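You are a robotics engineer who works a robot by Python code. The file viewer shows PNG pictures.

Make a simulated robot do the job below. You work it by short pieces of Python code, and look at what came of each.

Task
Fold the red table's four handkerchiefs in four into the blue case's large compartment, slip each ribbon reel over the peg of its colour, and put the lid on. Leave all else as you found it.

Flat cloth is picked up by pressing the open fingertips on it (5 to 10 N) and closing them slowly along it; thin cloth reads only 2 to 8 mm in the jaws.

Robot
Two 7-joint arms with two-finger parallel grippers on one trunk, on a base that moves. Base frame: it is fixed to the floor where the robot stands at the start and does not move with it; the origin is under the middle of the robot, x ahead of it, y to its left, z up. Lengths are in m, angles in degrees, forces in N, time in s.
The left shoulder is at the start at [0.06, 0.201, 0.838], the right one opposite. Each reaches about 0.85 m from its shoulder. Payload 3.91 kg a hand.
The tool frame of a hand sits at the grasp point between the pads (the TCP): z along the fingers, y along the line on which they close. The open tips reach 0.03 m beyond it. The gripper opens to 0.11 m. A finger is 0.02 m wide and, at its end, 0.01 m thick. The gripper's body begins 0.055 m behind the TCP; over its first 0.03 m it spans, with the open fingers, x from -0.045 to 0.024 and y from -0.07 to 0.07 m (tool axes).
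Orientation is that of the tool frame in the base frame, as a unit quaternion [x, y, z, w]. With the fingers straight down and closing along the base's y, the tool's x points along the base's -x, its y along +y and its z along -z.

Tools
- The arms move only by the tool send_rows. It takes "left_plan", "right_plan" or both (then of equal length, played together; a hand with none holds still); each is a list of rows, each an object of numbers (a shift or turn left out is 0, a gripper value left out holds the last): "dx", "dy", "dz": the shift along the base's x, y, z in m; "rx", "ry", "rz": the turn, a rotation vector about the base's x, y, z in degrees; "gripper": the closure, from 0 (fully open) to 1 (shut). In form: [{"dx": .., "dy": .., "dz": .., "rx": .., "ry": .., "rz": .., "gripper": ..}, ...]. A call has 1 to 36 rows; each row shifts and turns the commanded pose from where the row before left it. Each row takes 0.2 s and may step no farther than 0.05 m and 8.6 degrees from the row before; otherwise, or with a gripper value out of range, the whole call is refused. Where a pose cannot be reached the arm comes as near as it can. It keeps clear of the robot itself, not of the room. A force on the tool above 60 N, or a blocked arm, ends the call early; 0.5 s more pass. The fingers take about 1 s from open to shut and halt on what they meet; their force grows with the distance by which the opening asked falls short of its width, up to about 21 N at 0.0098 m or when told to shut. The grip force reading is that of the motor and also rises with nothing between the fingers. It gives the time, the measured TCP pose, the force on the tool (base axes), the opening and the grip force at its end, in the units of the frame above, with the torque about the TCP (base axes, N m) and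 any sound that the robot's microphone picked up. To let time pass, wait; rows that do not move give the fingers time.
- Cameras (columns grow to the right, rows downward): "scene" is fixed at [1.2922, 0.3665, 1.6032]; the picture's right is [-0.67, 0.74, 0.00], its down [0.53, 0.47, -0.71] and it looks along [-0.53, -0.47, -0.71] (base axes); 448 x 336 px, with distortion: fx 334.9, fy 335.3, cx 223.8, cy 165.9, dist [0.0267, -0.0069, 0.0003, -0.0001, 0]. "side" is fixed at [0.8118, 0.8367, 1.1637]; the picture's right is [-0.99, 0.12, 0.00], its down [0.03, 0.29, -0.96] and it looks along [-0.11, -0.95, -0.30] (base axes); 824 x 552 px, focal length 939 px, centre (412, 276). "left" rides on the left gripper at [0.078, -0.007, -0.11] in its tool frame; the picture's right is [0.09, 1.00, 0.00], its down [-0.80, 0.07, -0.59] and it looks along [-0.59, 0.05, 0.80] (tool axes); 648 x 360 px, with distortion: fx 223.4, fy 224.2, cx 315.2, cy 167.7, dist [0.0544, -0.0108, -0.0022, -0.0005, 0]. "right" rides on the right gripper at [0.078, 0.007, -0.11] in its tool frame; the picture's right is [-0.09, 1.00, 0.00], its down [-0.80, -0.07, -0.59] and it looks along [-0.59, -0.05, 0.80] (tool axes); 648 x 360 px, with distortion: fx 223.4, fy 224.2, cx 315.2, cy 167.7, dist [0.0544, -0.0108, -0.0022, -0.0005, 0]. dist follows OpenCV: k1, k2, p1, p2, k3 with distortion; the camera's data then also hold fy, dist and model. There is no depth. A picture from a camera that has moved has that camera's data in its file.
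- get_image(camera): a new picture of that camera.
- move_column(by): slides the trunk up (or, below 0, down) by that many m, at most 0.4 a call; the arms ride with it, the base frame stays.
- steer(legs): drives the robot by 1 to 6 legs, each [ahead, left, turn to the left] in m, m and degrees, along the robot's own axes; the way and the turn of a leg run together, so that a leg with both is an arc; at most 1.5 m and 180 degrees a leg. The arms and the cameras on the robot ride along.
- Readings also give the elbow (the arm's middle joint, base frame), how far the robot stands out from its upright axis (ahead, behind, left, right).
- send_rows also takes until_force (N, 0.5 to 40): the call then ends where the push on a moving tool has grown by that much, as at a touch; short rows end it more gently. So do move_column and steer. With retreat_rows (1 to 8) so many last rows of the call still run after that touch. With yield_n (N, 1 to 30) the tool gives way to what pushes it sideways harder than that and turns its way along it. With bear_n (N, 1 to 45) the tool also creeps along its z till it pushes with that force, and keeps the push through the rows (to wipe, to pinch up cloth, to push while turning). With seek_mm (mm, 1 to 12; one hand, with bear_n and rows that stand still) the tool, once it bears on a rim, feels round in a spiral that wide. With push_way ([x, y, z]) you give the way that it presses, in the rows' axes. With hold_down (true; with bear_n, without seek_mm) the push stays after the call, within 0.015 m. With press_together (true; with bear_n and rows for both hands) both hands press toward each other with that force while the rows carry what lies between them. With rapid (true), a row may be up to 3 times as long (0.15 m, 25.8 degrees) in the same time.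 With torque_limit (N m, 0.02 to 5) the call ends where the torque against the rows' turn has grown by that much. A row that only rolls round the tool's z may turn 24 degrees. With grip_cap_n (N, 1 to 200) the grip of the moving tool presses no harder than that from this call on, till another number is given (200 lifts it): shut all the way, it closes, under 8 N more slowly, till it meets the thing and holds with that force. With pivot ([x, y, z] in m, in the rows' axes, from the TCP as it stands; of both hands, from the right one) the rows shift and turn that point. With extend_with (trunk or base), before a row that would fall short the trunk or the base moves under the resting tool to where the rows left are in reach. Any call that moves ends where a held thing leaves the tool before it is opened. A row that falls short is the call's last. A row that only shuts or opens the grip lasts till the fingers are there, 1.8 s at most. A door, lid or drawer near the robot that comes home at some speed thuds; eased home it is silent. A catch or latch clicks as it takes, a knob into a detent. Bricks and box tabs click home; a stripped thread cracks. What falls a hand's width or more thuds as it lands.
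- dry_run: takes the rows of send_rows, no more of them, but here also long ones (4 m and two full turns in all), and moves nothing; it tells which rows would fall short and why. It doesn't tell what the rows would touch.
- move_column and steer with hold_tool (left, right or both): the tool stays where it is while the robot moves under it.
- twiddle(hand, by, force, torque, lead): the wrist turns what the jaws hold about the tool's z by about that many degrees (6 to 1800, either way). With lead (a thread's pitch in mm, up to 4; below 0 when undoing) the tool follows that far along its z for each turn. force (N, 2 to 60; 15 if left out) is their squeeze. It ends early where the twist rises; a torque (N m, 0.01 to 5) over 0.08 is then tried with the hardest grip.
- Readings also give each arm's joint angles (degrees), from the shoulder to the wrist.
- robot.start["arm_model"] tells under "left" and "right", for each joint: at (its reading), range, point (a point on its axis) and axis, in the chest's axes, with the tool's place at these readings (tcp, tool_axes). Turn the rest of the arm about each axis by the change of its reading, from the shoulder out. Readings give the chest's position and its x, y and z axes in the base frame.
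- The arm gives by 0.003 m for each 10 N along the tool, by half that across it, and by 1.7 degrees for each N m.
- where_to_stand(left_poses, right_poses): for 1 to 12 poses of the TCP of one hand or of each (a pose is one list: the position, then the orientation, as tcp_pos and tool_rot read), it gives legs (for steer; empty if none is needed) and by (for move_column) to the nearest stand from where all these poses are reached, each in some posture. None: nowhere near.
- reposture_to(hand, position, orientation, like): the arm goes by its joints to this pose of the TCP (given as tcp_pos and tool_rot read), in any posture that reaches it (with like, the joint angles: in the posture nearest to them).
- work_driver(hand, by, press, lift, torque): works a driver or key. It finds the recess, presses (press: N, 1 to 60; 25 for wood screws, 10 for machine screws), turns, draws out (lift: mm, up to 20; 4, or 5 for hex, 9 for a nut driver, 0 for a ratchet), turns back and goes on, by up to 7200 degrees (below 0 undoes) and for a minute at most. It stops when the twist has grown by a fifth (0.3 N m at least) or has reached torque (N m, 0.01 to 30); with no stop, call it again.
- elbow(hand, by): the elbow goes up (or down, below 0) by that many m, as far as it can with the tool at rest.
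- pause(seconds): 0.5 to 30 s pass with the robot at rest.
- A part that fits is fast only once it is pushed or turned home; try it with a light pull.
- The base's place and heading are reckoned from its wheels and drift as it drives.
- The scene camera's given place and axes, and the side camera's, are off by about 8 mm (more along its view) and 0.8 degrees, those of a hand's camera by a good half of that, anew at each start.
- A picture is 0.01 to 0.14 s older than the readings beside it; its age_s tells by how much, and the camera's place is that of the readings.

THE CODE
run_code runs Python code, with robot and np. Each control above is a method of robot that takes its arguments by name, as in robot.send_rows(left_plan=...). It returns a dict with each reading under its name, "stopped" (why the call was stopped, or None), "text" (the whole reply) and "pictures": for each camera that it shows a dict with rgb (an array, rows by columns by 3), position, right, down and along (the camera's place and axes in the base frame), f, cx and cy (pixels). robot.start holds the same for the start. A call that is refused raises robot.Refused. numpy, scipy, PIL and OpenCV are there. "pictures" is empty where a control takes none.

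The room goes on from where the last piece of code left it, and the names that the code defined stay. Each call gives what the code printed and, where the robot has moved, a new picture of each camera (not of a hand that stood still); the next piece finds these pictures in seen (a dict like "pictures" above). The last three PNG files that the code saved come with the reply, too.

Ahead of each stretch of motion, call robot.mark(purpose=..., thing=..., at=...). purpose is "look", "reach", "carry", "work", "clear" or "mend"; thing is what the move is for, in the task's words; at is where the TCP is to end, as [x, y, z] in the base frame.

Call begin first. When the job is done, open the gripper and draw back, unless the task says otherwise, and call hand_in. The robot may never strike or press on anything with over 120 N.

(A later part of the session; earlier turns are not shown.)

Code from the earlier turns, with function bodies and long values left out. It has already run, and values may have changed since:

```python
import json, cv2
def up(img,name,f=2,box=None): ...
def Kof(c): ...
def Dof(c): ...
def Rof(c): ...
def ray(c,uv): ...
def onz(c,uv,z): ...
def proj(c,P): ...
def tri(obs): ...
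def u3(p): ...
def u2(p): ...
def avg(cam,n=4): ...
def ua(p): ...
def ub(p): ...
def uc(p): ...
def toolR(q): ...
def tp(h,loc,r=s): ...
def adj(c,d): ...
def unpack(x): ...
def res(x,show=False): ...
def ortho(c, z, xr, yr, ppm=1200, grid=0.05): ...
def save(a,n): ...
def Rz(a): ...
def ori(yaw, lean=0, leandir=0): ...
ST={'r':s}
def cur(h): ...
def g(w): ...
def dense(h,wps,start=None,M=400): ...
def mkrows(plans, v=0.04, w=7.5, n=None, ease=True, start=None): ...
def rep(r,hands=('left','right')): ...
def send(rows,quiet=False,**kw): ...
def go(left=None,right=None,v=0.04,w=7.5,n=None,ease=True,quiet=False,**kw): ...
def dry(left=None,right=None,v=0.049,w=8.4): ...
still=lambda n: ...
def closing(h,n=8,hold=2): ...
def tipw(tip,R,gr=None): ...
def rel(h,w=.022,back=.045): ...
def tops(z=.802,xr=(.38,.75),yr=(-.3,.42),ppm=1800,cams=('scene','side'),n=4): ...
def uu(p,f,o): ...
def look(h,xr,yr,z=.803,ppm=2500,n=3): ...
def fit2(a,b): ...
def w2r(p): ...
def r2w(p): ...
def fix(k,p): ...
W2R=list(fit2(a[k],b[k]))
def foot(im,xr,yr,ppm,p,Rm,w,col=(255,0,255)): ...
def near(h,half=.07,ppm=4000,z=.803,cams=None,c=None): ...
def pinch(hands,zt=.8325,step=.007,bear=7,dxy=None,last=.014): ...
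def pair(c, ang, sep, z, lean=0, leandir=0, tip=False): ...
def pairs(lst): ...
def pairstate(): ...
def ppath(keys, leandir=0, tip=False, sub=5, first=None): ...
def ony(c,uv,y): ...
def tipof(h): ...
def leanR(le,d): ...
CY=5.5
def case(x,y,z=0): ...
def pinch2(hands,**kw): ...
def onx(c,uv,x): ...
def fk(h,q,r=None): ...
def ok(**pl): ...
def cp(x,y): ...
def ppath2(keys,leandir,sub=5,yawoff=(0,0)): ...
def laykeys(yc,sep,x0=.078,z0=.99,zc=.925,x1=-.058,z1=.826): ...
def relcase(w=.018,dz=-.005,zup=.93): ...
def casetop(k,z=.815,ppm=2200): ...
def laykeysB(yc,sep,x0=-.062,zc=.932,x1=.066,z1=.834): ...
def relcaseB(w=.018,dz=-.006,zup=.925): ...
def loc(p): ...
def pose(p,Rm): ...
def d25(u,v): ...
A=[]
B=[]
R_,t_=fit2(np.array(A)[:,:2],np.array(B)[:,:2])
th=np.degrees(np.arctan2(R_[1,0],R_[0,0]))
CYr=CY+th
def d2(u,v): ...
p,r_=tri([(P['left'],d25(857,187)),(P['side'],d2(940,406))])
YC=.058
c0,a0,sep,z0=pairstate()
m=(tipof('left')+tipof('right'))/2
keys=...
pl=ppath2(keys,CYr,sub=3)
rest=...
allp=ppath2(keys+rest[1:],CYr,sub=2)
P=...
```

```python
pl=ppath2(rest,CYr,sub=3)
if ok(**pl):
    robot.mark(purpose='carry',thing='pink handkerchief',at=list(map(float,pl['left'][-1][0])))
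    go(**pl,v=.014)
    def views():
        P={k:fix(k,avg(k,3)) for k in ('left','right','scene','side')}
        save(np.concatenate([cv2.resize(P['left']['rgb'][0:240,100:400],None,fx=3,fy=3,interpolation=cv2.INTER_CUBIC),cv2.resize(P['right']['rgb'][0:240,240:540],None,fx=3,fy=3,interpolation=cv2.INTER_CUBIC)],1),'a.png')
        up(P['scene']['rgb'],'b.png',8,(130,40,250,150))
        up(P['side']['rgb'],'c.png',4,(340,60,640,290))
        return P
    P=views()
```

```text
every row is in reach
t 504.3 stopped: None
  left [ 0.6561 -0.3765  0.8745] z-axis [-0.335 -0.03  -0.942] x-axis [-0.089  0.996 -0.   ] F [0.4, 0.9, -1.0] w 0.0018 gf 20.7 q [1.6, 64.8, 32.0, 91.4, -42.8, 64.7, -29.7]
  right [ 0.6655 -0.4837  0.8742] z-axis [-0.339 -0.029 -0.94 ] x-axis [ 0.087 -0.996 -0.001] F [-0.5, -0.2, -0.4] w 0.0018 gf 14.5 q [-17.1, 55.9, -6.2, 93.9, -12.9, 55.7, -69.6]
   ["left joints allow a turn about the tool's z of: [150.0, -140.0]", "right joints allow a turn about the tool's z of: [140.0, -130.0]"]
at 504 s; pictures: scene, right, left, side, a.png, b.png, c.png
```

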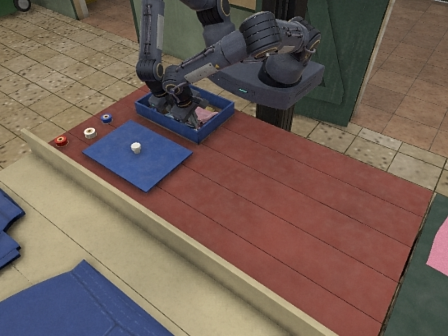

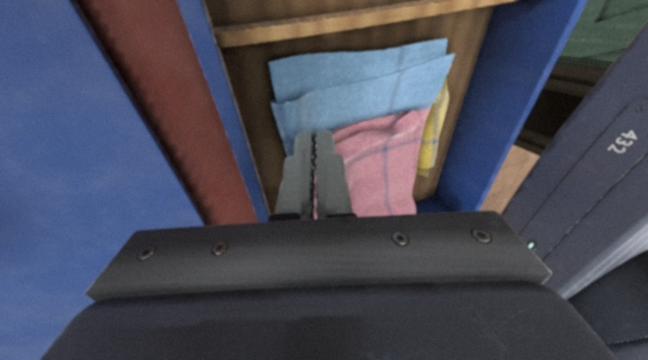

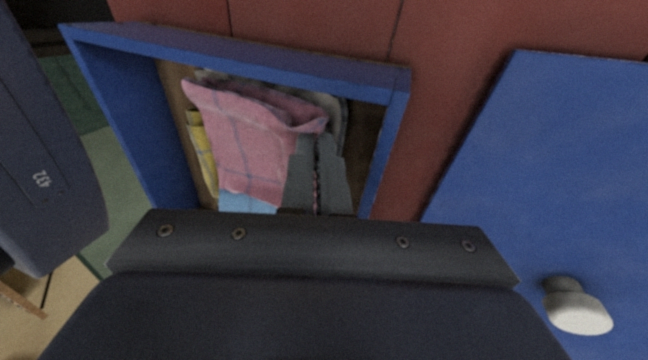

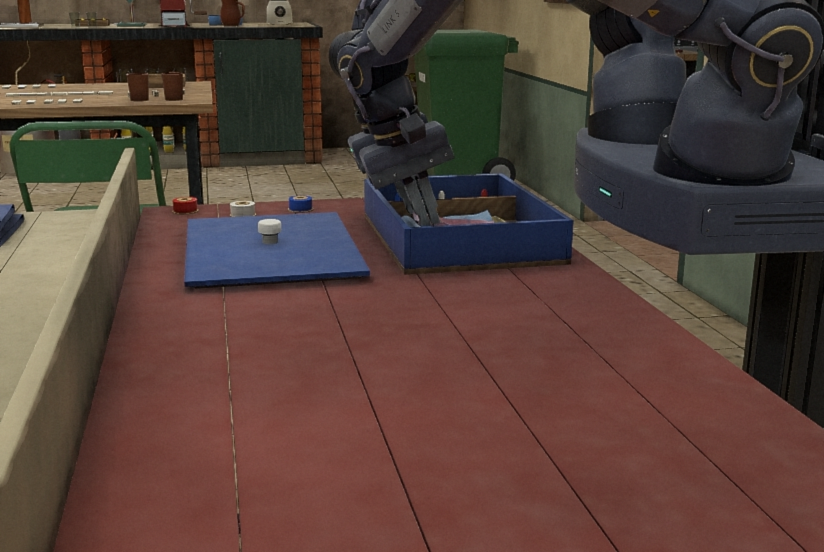

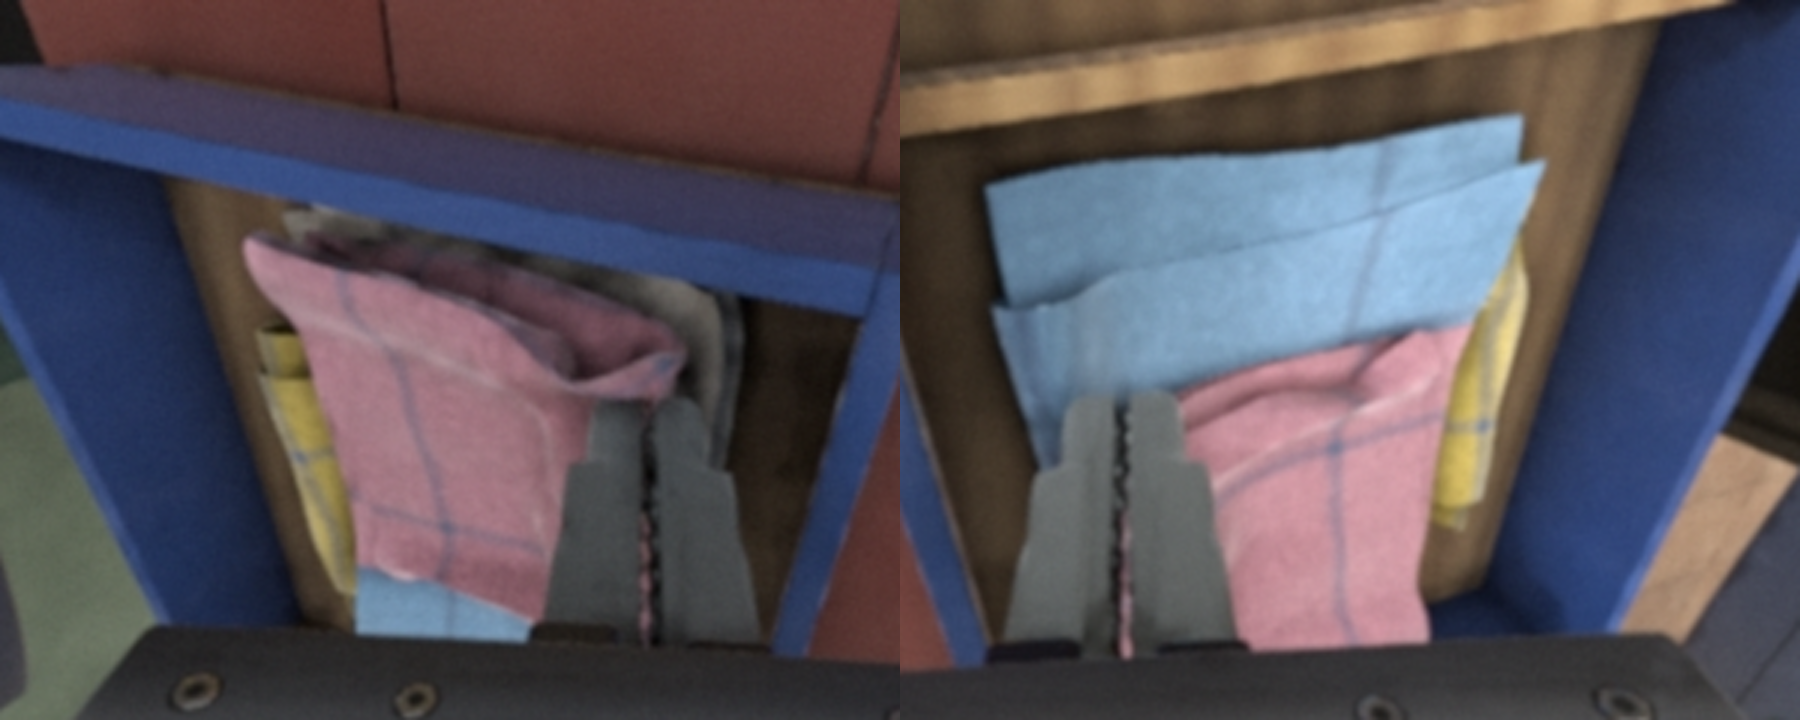

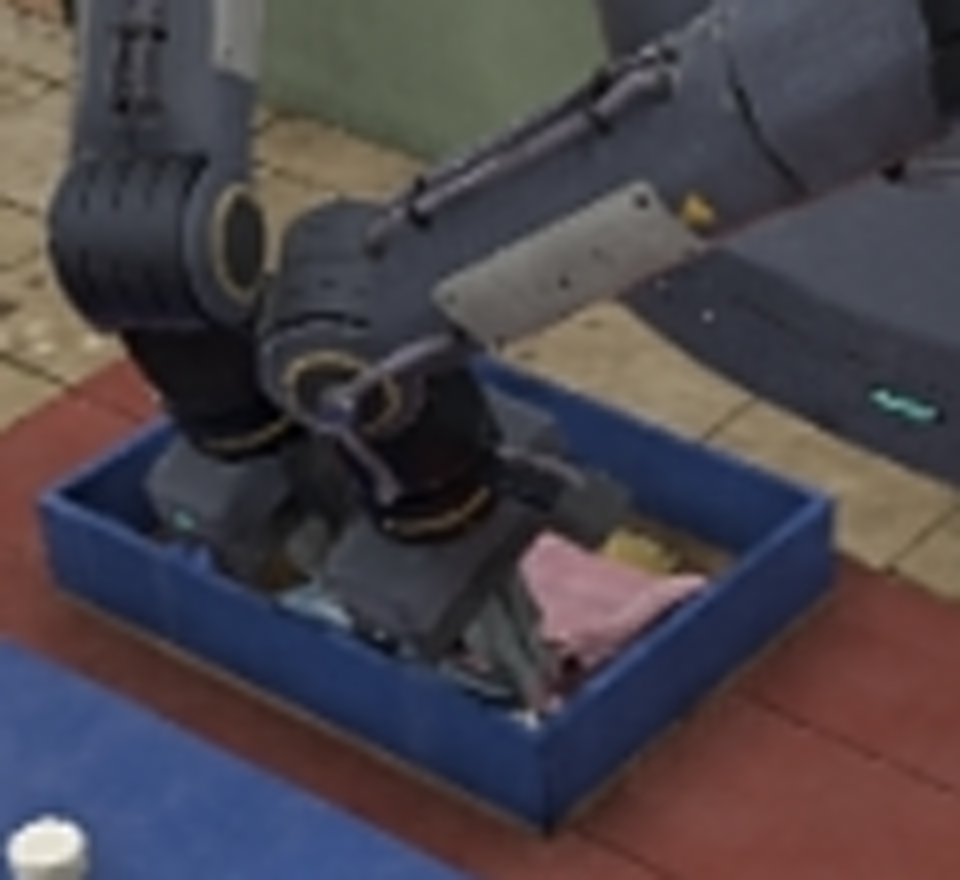

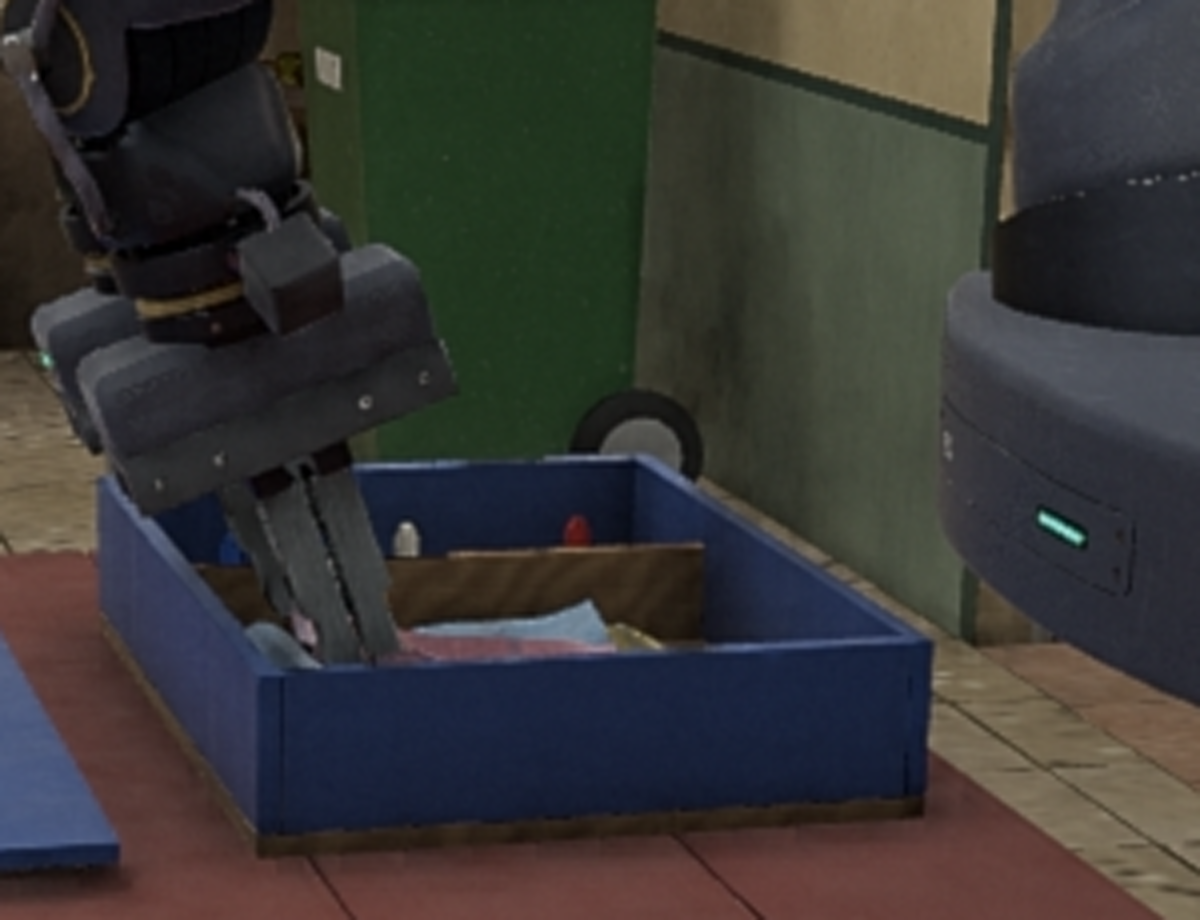

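```python
robot.mark(purpose='clear',thing='pink handkerchief',at=[.62,-.38,.945])
relcaseB(dz=-.006,zup=.915)
P=views()
save(np.concatenate([casetop('left',.838,2600),casetop('right',.838,2600)],1),'d.png')
```

```text
t 507.1 stopped: None
  left [ 0.6208 -0.3787  0.9457] z-axis [-0.032 -0.008 -0.999] x-axis [-0.086  0.996 -0.006] F [0.2, 1.2, -0.2] w 0.018 gf 0.0 q [-4.9, 47.3, 33.3, 110.4, -51.0, 54.8, -12.3]
  right [ 0.6293 -0.4863  0.9453] z-axis [-0.042 -0.007 -0.999] x-axis [ 0.085 -0.996  0.004] F [-0.2, -0.1, -0.2] w 0.018 gf 0.1 q [-27.4, 36.2, -9.7, 114.9, -20.0, 40.1, -59.2]
   ["left joints allow a turn about the tool's z of: [150.0, -140.0]", "right joints allow a turn about the tool's z of: [140.0, -150.0]"]
at 507 s; pictures: scene, right, left, side, b.png, c.png, d.png
```

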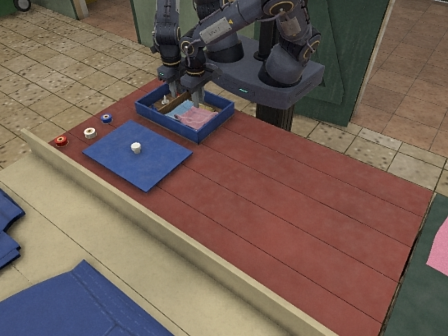

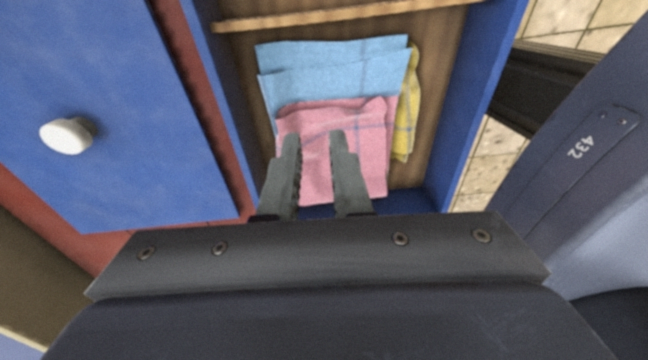

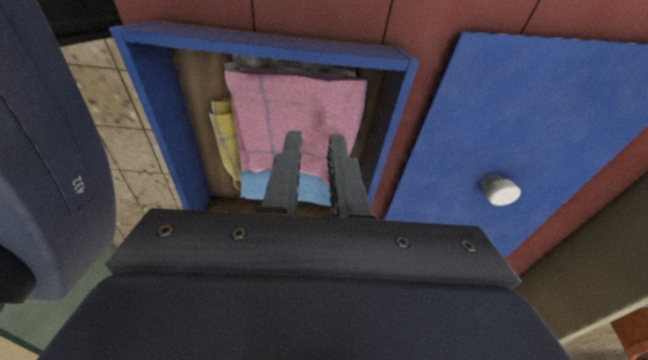

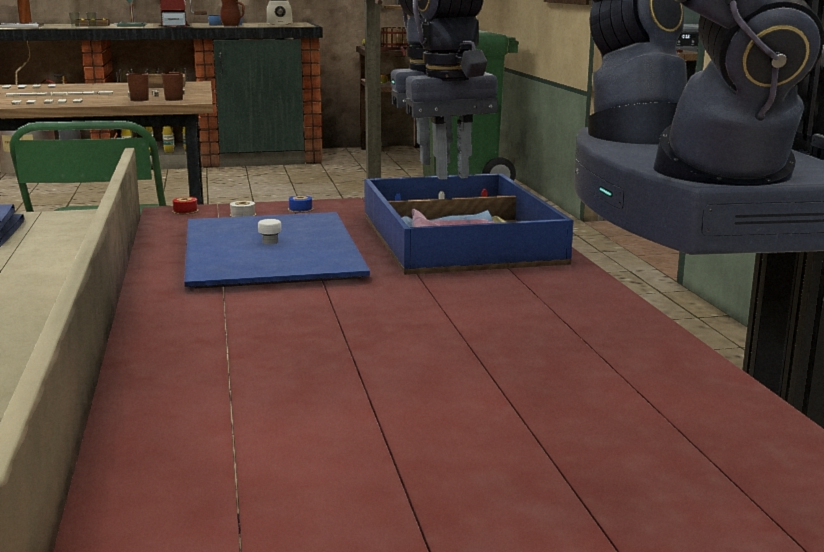

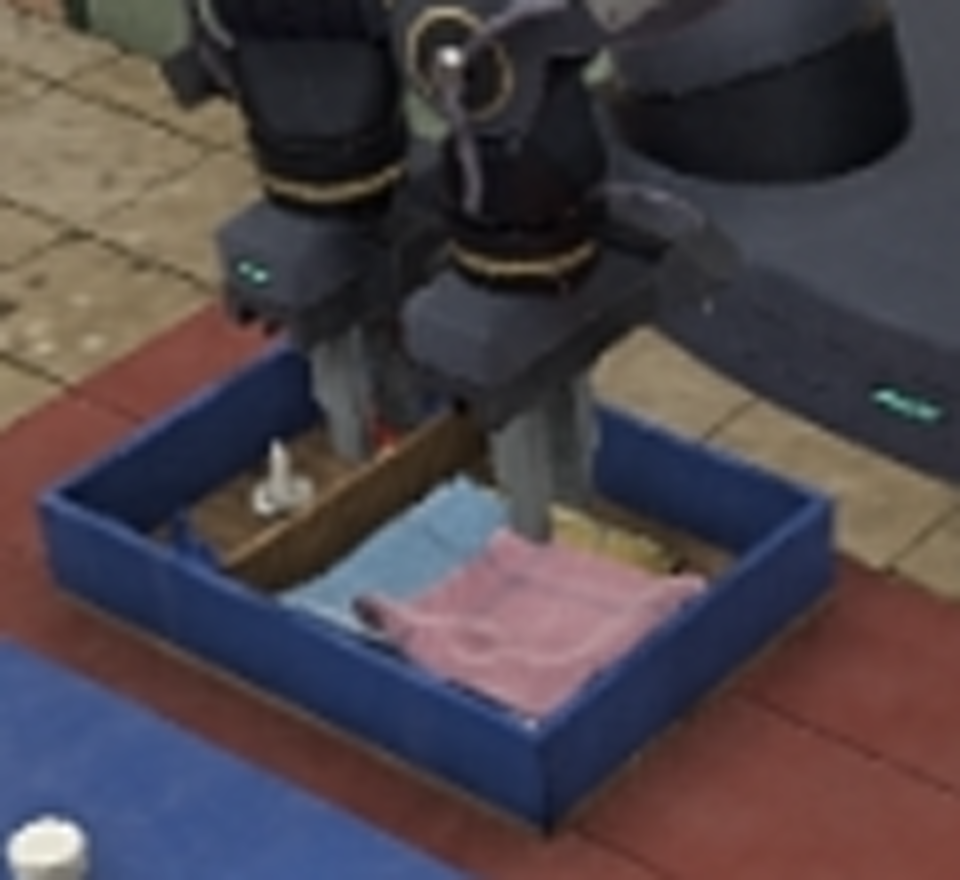

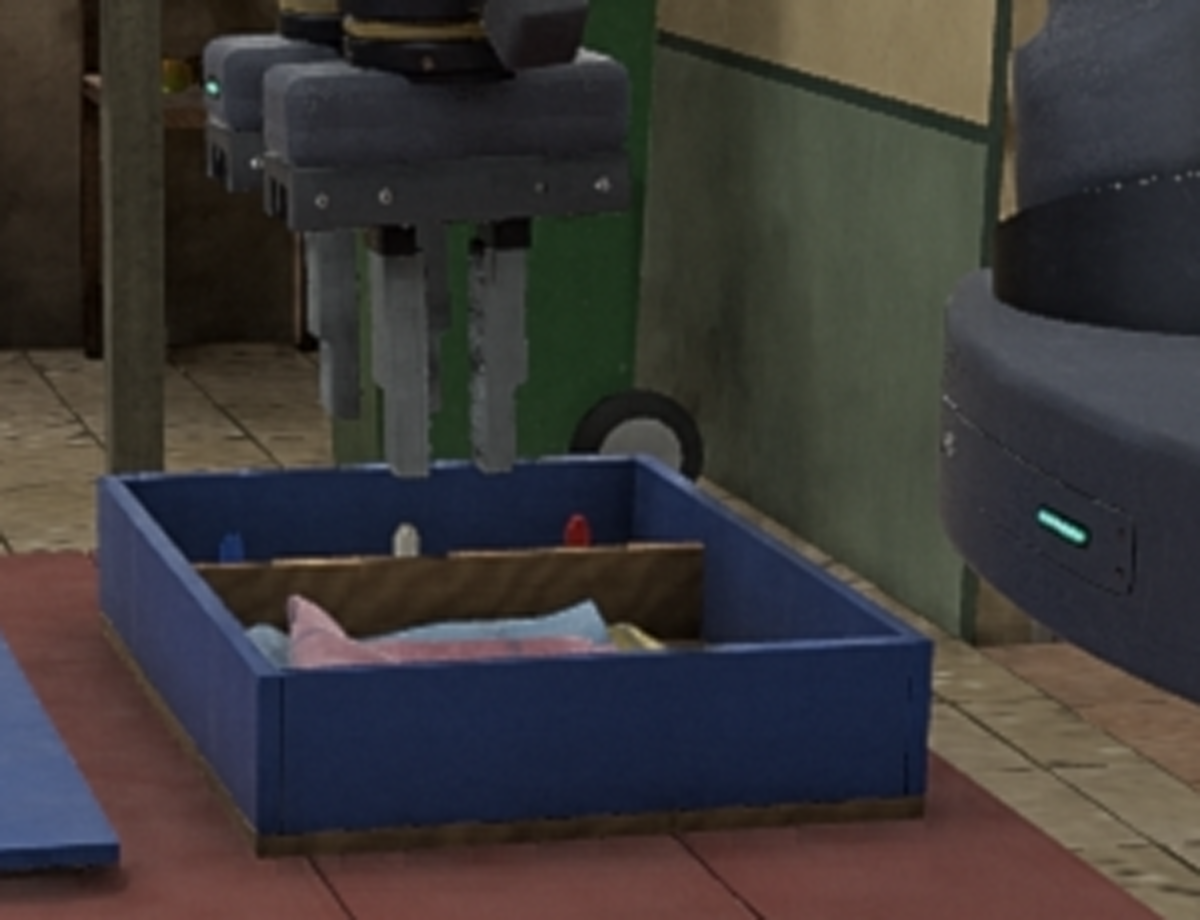

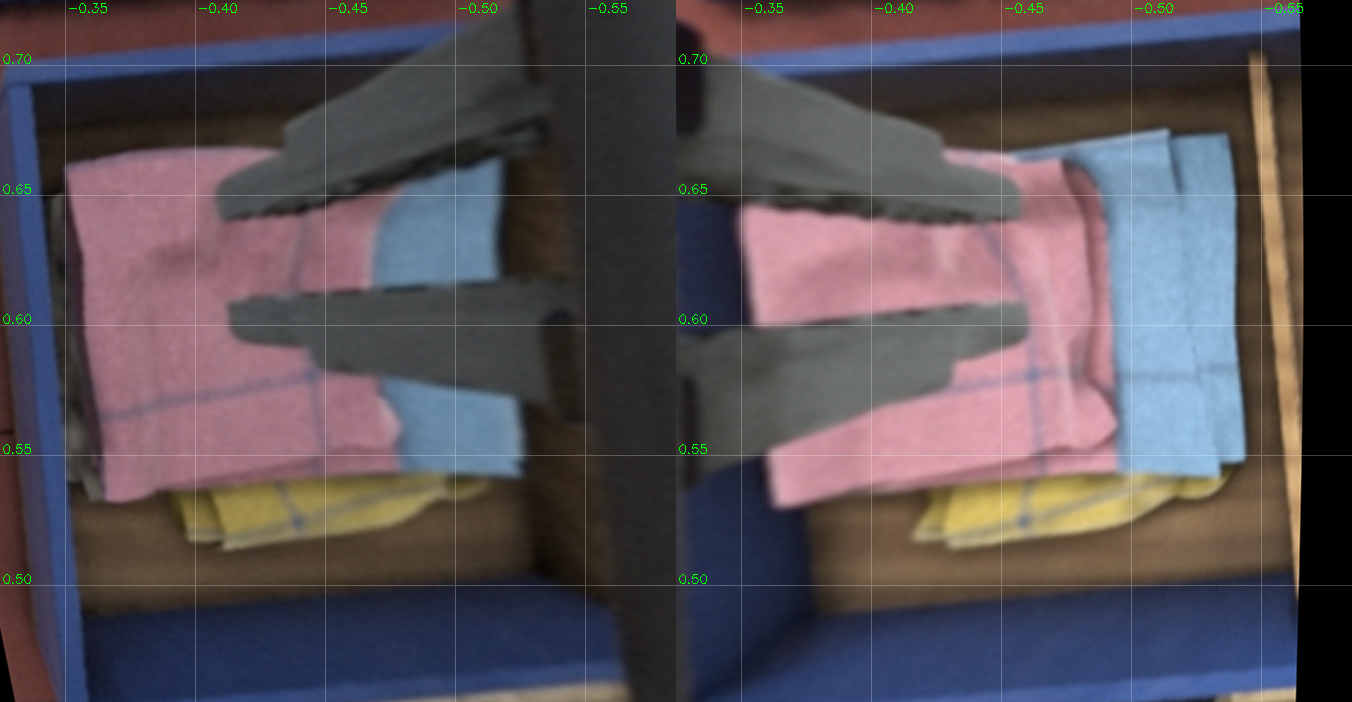

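```python
def dz_(u,v,f,box): return (box[0]+(u+.5)/f-.5,box[1]+(v+.5)/f-.5)
p,r_=tri([(P['side'],dz_(296,597,4,(340,60))),(P['scene'],dz_(360,600,8,(130,40)))]);print('raised corner',loc(p),r_)
p,r_=tri([(P['side'],dz_(296,597,4,(340,60))),(P['right'],(279,110))]);print('raised corner',loc(p),r_)
# fold-side corners by the two hand cameras
def o2uv(k,px,py,z=.838,ppm=2600):
    c=case(0,0);x=c[0]+.135-py/ppm;y=c[1]+.17-px/ppm
    return proj(P[k],[x,y,z])[0]
p,r_=tri([(P['left'],o2uv('left',107,500)),(P['right'],o2uv('right',777-676,508))]);print('near fold corner',loc(p),r_)
p,r_=tri([(P['left'],o2uv('left',400,430)),(P['right'],o2uv('right',1117-676,428))]);print('near hem corner',loc(p),r_)
p,r_=tri([(P['left'],o2uv('left',312,375)),(P['right'],o2uv('right',1033-676,375))]);print('cross',loc(p),r_)
P8={k:fix(k,avg(k,8)) for k in ('scene','side')}
up(P8['scene']['rgb'],'a.png',12,(45,80,195,160))
up(P8['side']['rgb'],'b.png',10,(160,185,330,255))
up(P8['side']['rgb'],'c.png',10,(355,165,535,240))
```

```text
raised corner [0.0713 0.0141 0.851 ] [0.7, 0.3]
raised corner [0.068  0.0025 0.8488] [0.1, 0.1]
near fold corner [-0.0464  0.1338  0.8398] [1.6, 1.1]
near hem corner [-0.0333  0.0079  0.8246] [0.2, 0.3]
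cross [-0.0085  0.0408  0.8233] [0.6, 0.7]
at 507 s; pictures: a.png, b.png, c.png
```

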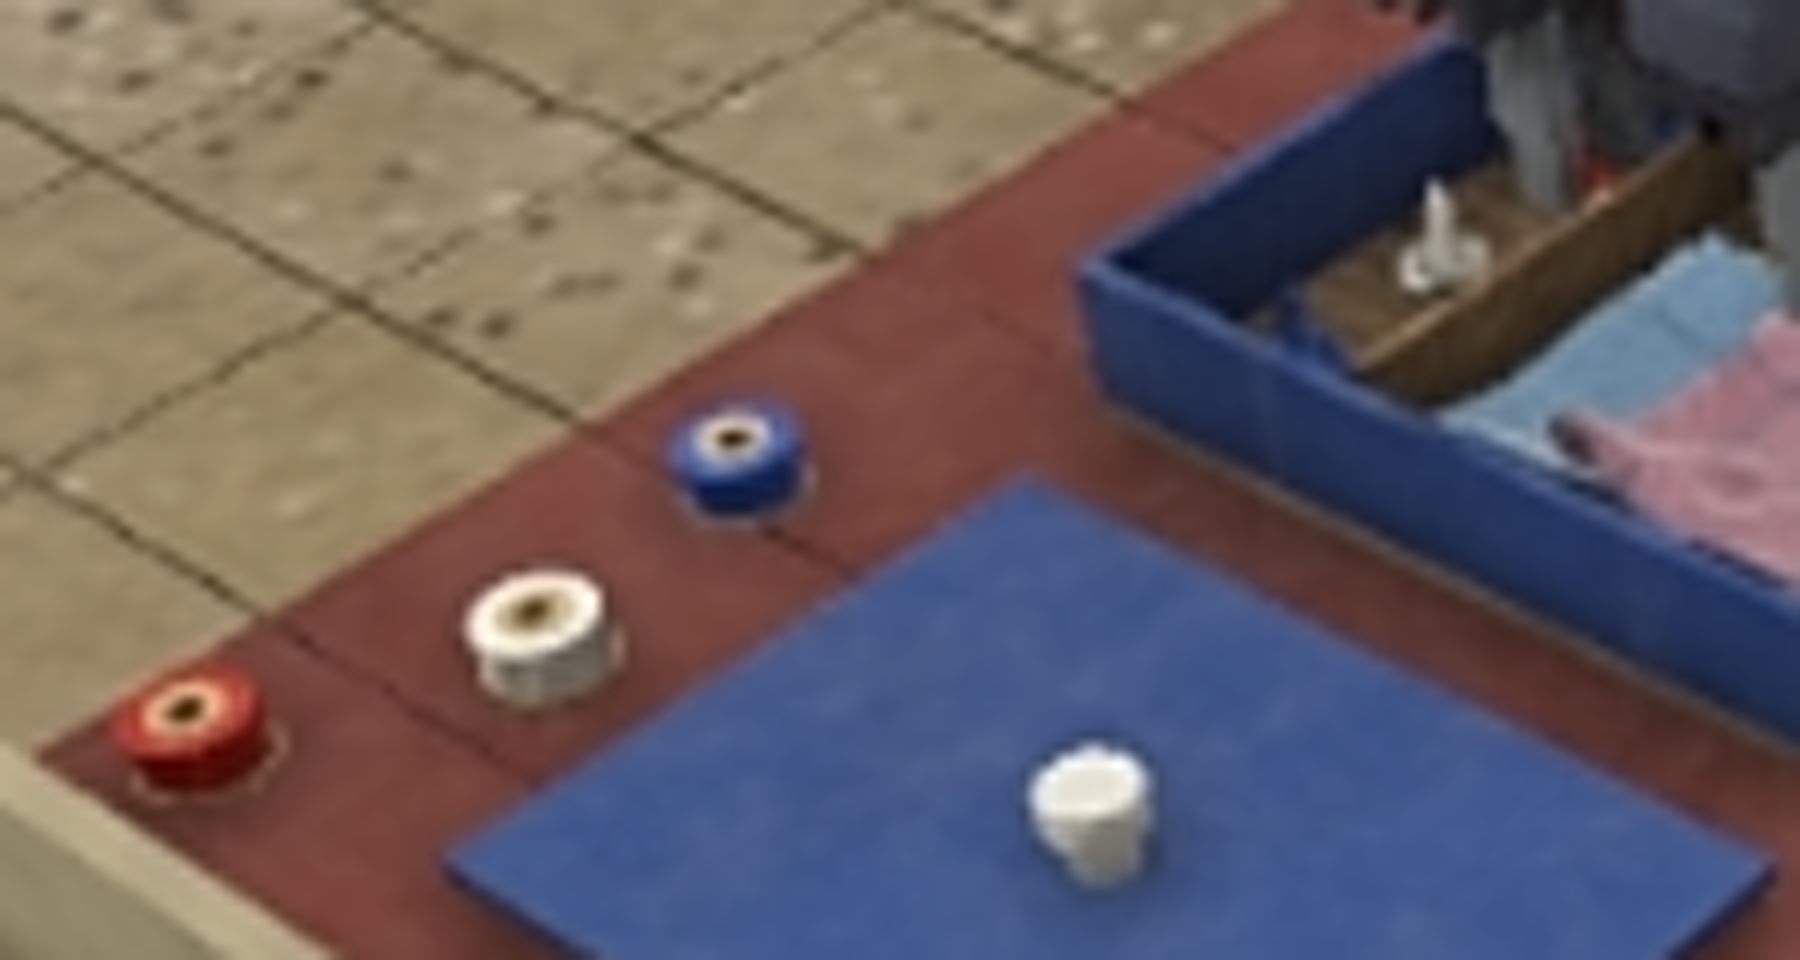

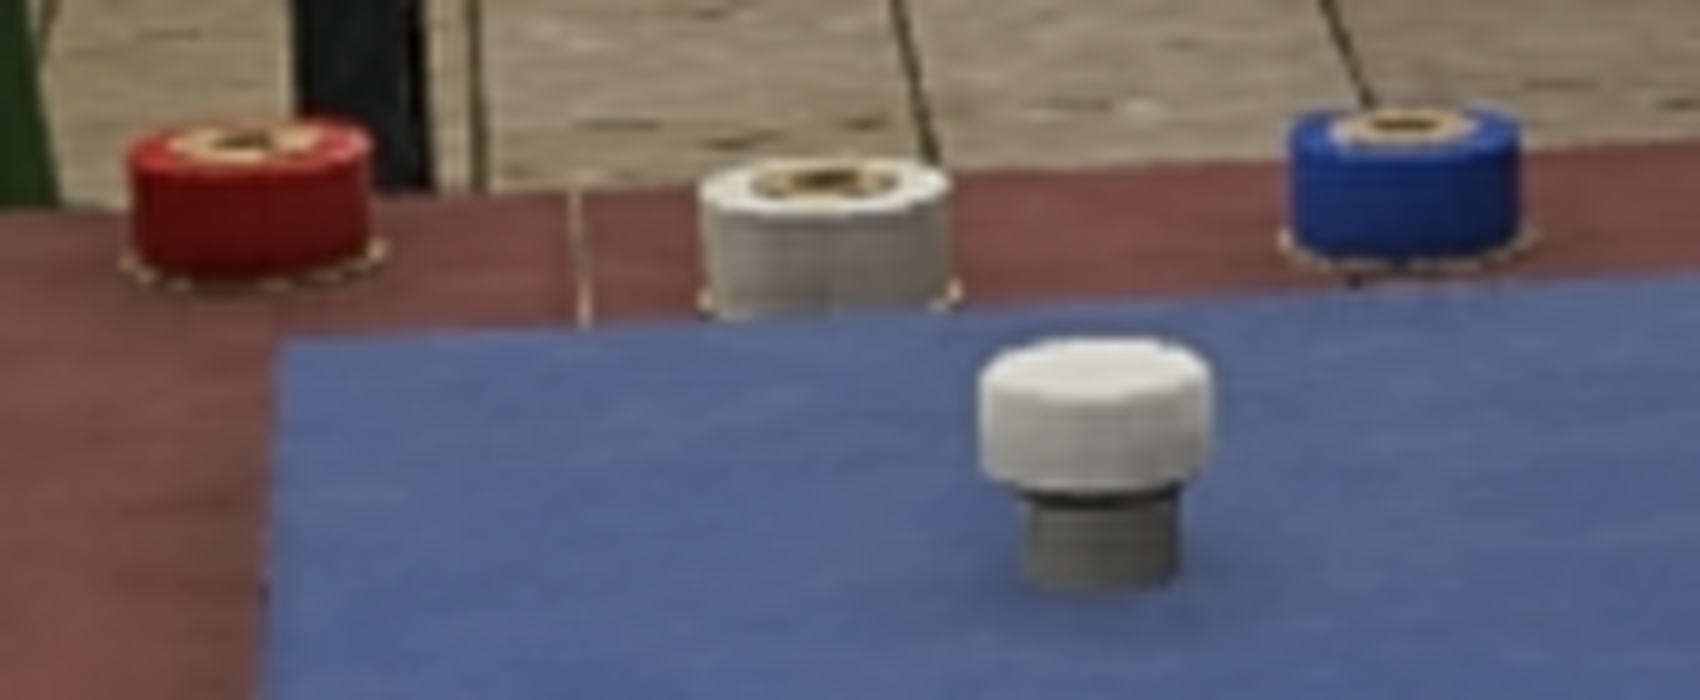

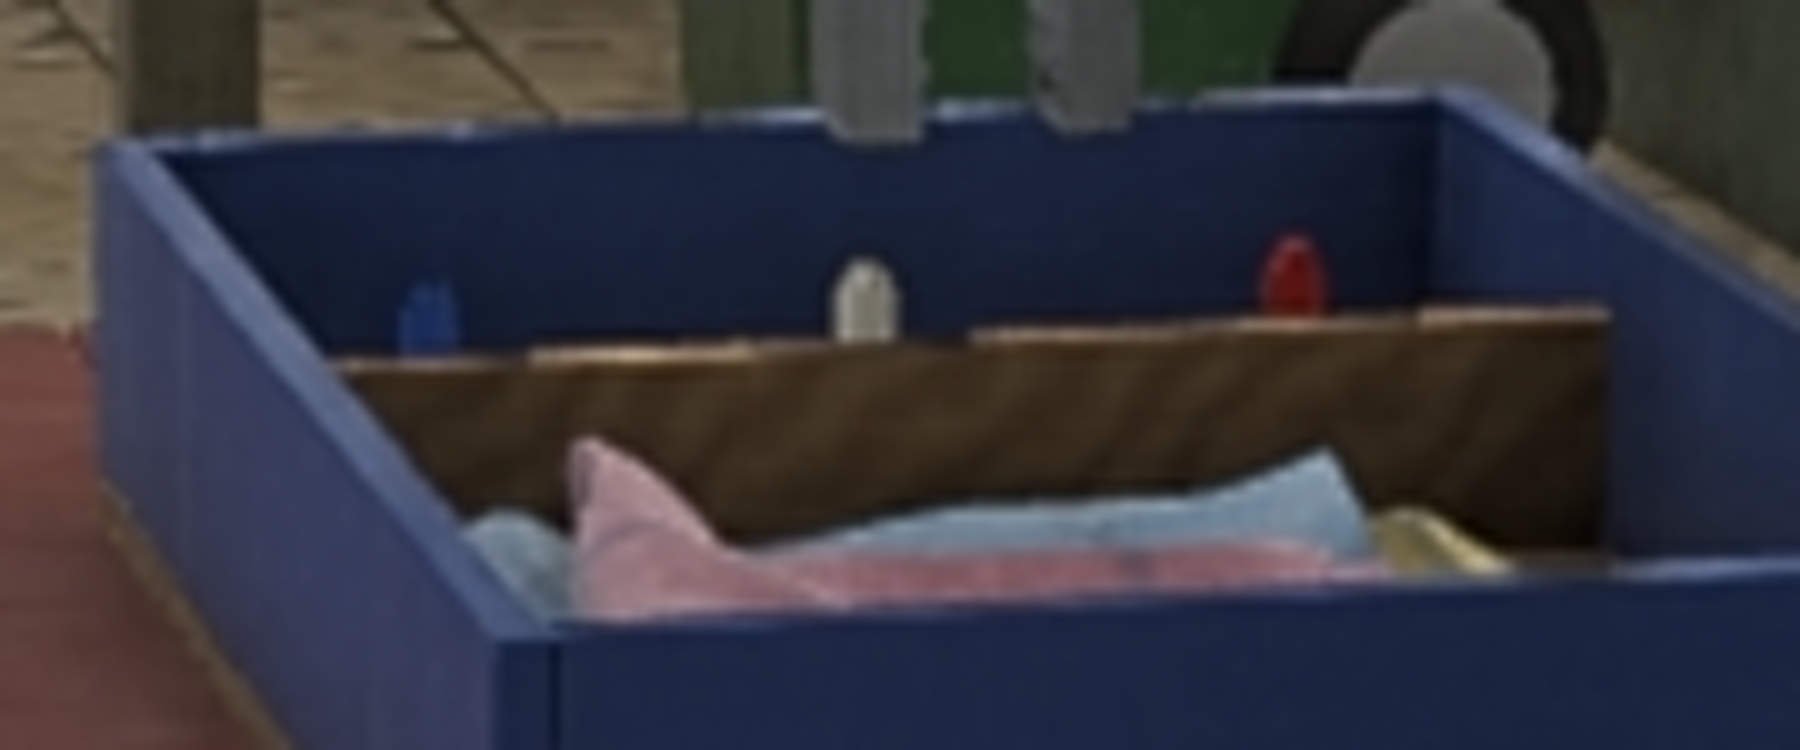

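```python
sc=lambda u,v: dz_(u,v,12,(45,80)); sb=lambda u,v: dz_(u,v,10,(160,185)); sc2=lambda u,v: dz_(u,v,10,(355,165))
RE={}
for n,a,b in (('red',(184,708),(246,141)),('white',(532,611),(826,181)),('blue',(732,438),(1403,125)),('knob',(1090,790),(1097,366))):
    p,r_=tri([(P8['scene'],sc(*a)),(P8['side'],sb(*b))]);RE[n]=p;print(n,p.round(4),r_)
p,r_=tri([(P8['scene'],sc(1437,185)),(P8['side'],sc2(865,262))]);print('white peg',p.round(4),loc(p),r_)
for n,uv in (('blue',(430,284)),('white',(865,262)),('red',(1296,238))):
    c=P8['side'];d=ray(c,sc2(*uv));d=np.array(d).ravel()[-3:]
    # intersect with local y=-0.11
    ts=np.linspace(1.2,1.7,1001);Q=np.array([loc(c['position']+t*d/np.linalg.norm(d)) for t in ts]);i=np.argmin(abs(Q[:,1]+.11));print(n,Q[i],case(*Q[i]).round(4))
r=ST['r'];print(r['text'])
```

```text
red [ 1.0086 -0.7149  0.821 ] [0.1, 0.1]
white [ 0.913  -0.6767  0.8206] [0.0, 0.0]
blue [ 0.8201 -0.7047  0.8214] [0.0, 0.1]
knob [ 0.8644 -0.4531  0.844 ] [0.2, 0.6]
white peg [ 0.5985 -0.6047  0.8497] [-0.0014 -0.11    0.8497] [0.4, 1.0]
blue [ 0.0695 -0.1099  0.848 ] [ 0.6691 -0.5982  0.848 ]
white [-0.0003 -0.1102  0.8485] [ 0.5996 -0.6047  0.8485]
red [-0.0706 -0.1098  0.8495] [ 0.5295 -0.6106  0.8495]
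time_s: 507.1
left_tcp_pos: [0.6208, -0.3787, 0.9457]
left_tool_rot: [0.676, 0.737, -0.014, -0.009]
left_contact_force: [0.2, 1.2, -0.2]
left_moment: [-0.15, 0.02, 0.01]
left_gripper_width: 0.018
left_grasp_force: 0.0
left_joint angles: [-4.9, 47.3, 33.3, 110.4, -51.0, 54.8, -12.3]
left_elbow: [0.555, -0.133, 1.332]
right_tcp_pos: [0.6293, -0.4863, 0.9453]
right_tool_rot: [0.736, -0.676, -0.013, 0.017]
right_contact_force: [-0.2, -0.1, -0.2]
right_moment: [0.0, -0.03, -0.03]
right_gripper_width: 0.018
right_grasp_force: 0.1
right_joint angles: [-27.4, 36.2, -9.7, 114.9, -20.0, 40.1, -59.2]
right_elbow: [0.482, -0.601, 1.397]
left joints allow a turn about the tool's z of: [150.0, -140.0]
right joints allow a turn about the tool's z of: [140.0, -150.0]
trunk travel left (down, up): [-0.552, 0.038]
robot x, y, heading: [0.2438, -0.3928, -0.2]
stands out: [0.45, 0.29, 0.33, 0.3]
chest position: [0.2482, -0.3908, 1.109]
chest axes: [[1.0, -0.0056, -0.0019], [0.0056, 1.0, 0.0001], [0.0019, -0.0001, 1.0]]
at 507 s; pictures: none, as the robot has not moved
```

```python
PG={'blue':case(.070,-.110,.849),'white':case(0,-.110,.849),'red':case(-.0705,-.110,.849)}
import io,contextlib
def qd(**pl):
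    with contextlib.redirect_stdout(io.StringIO()):
        r=dry(**pl)
    return r['text']
for n in ('red','white','blue'):
    p=RE[n]
    for le in (0,10,15,20,25,30,35):
        ld=172
        Rm=ori(ld,le,ld)
        t=qd(right=[(np.array([.75,-.6,.97]),ori(130,le/2,ld),None),tipw([p[0],p[1],.88],Rm),tipw([p[0],p[1],.809],Rm)])
        print(n,le,t[:160].replace('\n',' | '))
        if 'every row' in t: break
```

```text
red 0 right hand would fall short: row 2, 3 (row 2: joint 4, 7 at its end (1 is at the shoulder); short by 0.067 m and 10.0 degrees; no clear posture reaches the last
red 10 right hand would fall short: row 2, 3 (row 2: joint 7 at its end (1 is at the shoulder); short by 0.031 m and 5.0 degrees; no clear posture reaches the last pos
red 15 right hand would fall short: row 2, 3 (row 2: joint 7 at its end (1 is at the shoulder); short by 0.011 m and 2.0 degrees; no clear posture reaches the last pos
red 20 every row is in reach
white 0 every row is in reach
blue 0 every row is in reach
at 507 s; pictures: scene, side
```

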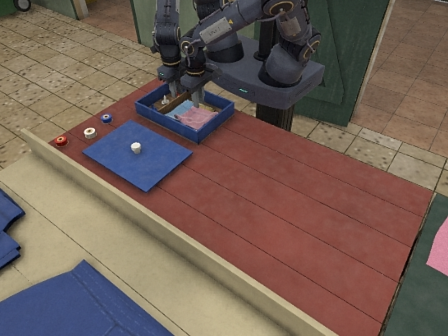

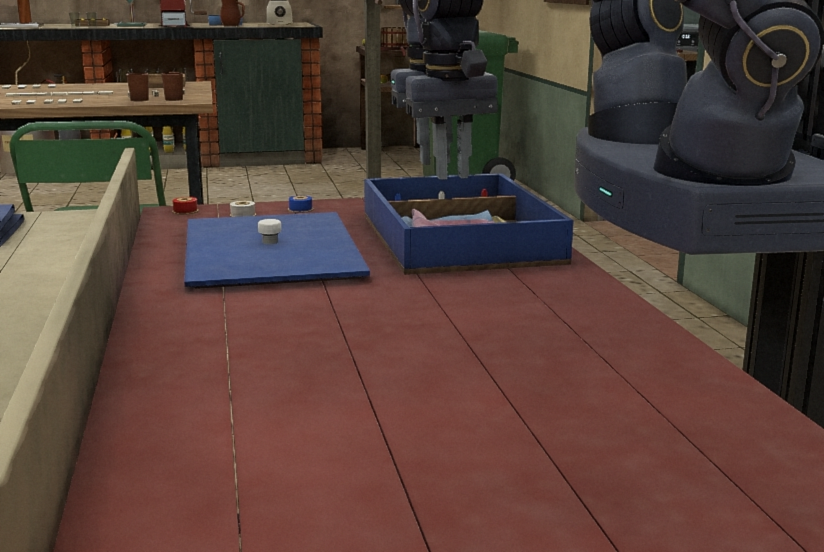

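```python
am=robot.start['arm_model']['right']
print([ (j['range']) for j in am['joints']] if 'joints' in am else am)
for n,les in (('red',(0,-10,-20,10,20,24)),('white',(0,-10,-20)),('blue',(0,-20))):
    p=PG[n]
    for le in les:
      for yw in (CYr,CYr+180):
        Rm=ori(yw,le,CYr)
        t=qd(right=[(np.array([.65,-.58,.97]),ori((yw+95)/2,le/2,CYr),None),tipw([p[0],p[1],.93],Rm),tipw([p[0],p[1],.819],Rm)])
        print(n,le,round(yw),t[:200].replace('\n',' | '))
```

```text
{'at': [-3.57, -3.38, 6.3, 87.87, -19.67, 98.42, 7.55], 'range': [[-129.0, 129.0], [-84.0, 118.0], [-147.0, 147.0], [2.0, 152.0], [-164.0, 164.0], [-115.0, 115.0], [-172.0, 172.0]], 'point': [[0.0589, -0.146, -0.1508], [0.0587, -0.2011, 0.0004], [0.0525, -0.2361, 0.0954], [0.0383, -0.3178, 0.3169], [0.1362, -0.305, 0.3319], [0.3441, -0.2779, 0.3637], [0.3444, -0.278, 0.2937]], 'axis': [[0.0015, 0.3425, -0.9395], [-0.0629, 0.9377, 0.3418], [-0.0603, -0.3454, 0.9365], [-0.1718, 0.9278, 0.3311], [0.9804, 0.128, 0.15], [-0.1292, 0.9916, -0.0017], [0.0037, -0.0013, -1.0]], 'slides': [False, False, False, False, False, False, False], 'tcp': [0.3449, -0.2781, 0.1587], 'tool_axes': [[-1.0, 0.0022, -0.0037], [0.0022, 1.0, -0.0013], [0.0037, -0.0013, -1.0]]}
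red 0 5 every row is in reach
red 0 185 every row is in reach
red -10 5 right hand would fall short: row 3 (row 3: the arm would meet the robot's body; short by 0.008 m and 0.0 degrees; the last pose is in reach with the trunk moved by -0.05 m; with extend_with the robot 
red -10 185 every row is in reach
red -20 5 right hand would fall short: row 2, 3 (row 2: joint 4 at its end (1 is at the shoulder); short by 0.004 m and 1.0 degrees; the last pose is in reach with the trunk moved by -0.15 m; with extend_with t
red -20 185 right hand would fall short: row 2, 3 (row 2: joint 4 at its end (1 is at the shoulder); short by 0.003 m and 1.0 degrees; another posture of the arm reaches the last pose; with extend_with the robot 
red 10 5 every row is in reach
red 10 185 every row is in reach
red 20 5 every row is in reach
red 20 185 every row is in reach
red 24 5 every row is in reach
red 24 185 every row is in reach
white 0 5 every row is in reach
white 0 185 every row is in reach
white -10 5 every row is in reach
white -10 185 every row is in reach
white -20 5 every row is in reach
white -20 185 every row is in reach
blue 0 5 every row is in reach
blue 0 185 every row is in reach
blue -20 5 every row is in reach
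blue -20 185 every row is in reach
at 507 s; pictures: scene, side
```

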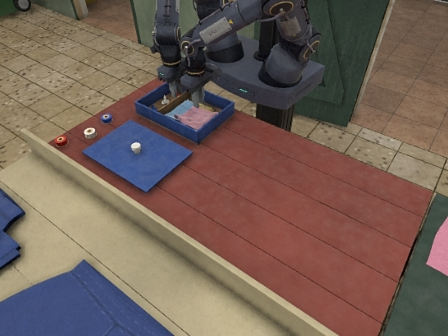

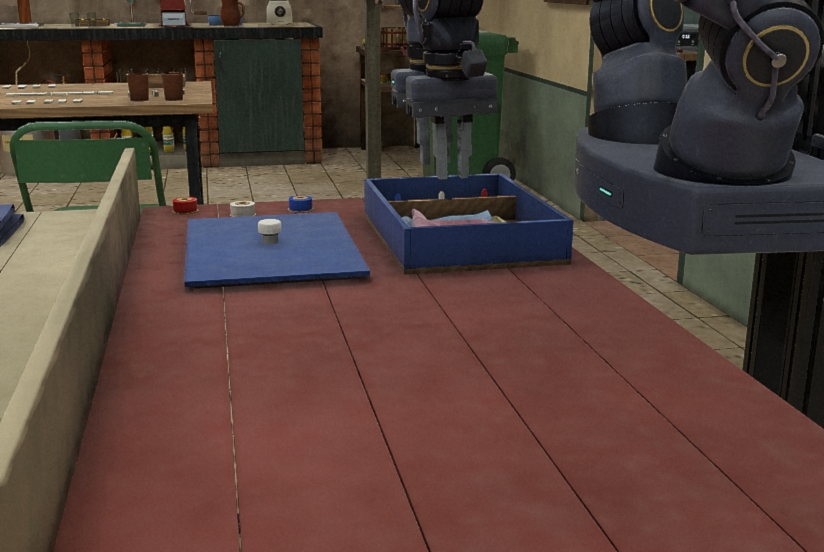

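```python
YR=150;LR=25
Rr=ori(YR,LR,YR);p=RE['red']
hov=np.array([p[0],p[1],.809])-Rr[:,2]*.03+np.array([0,0,.03])
pr=[(np.array([.70,-.53,.975]),ori(108,6,YR),g(.035)),(np.array([.86,-.635,.955]),ori(135,18,YR),g(.06)),tipw(hov,Rr,g(.066))]
Rl=ori(-90+CYr,10,95)
plf=[(np.array([.61,-.33,.99]),ori(-90+CYr,3,95),None),(np.array([.585,-.23,1.04]),ori(-90+CYr,8,95),None),(np.array([.57,-.17,1.05]),Rl,None)]
t=qd(right=pr+[tipw([p[0]+.015,p[1]-.003,.809],Rr)]);print(t)
if 'every row' in t and ok(left=plf,right=pr):
    robot.mark(purpose='reach',thing='red ribbon reel',at=list(map(float,pr[-1][0])))
    go(left=plf,right=pr,v=.04)
    c=fix('right',avg('right',5));H1=c
    up(c['rgb'],'a.png',5,(170,20,470,230))
```

```text
every row is in reach
every row is in reach
t 510.4 stopped: None
  left [ 0.5695 -0.1705  1.0497] z-axis [ 0.014 -0.171 -0.985] x-axis [-0.092  0.981 -0.172] F [0.2, 0.7, -0.1] w 0.018 gf 0.0 q [41.9, 1.0, 41.7, 125.3, -13.5, 53.7, -76.7]
  right [ 0.9875 -0.7027  0.893 ] z-axis [ 0.368 -0.205 -0.907] x-axis [ 0.787 -0.451  0.421] F [0.0, -0.1, 0.2] w 0.0651 gf 0.0 q [6.5, 70.8, -0.4, 40.8, -38.3, 46.7, -139.6]
   ["left joints allow a turn about the tool's z of: [90.0, -250.0]", "right joints allow a turn about the tool's z of: [340.0, -30.0]"]
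at 510 s; pictures: scene, right, left, side, a.png
```

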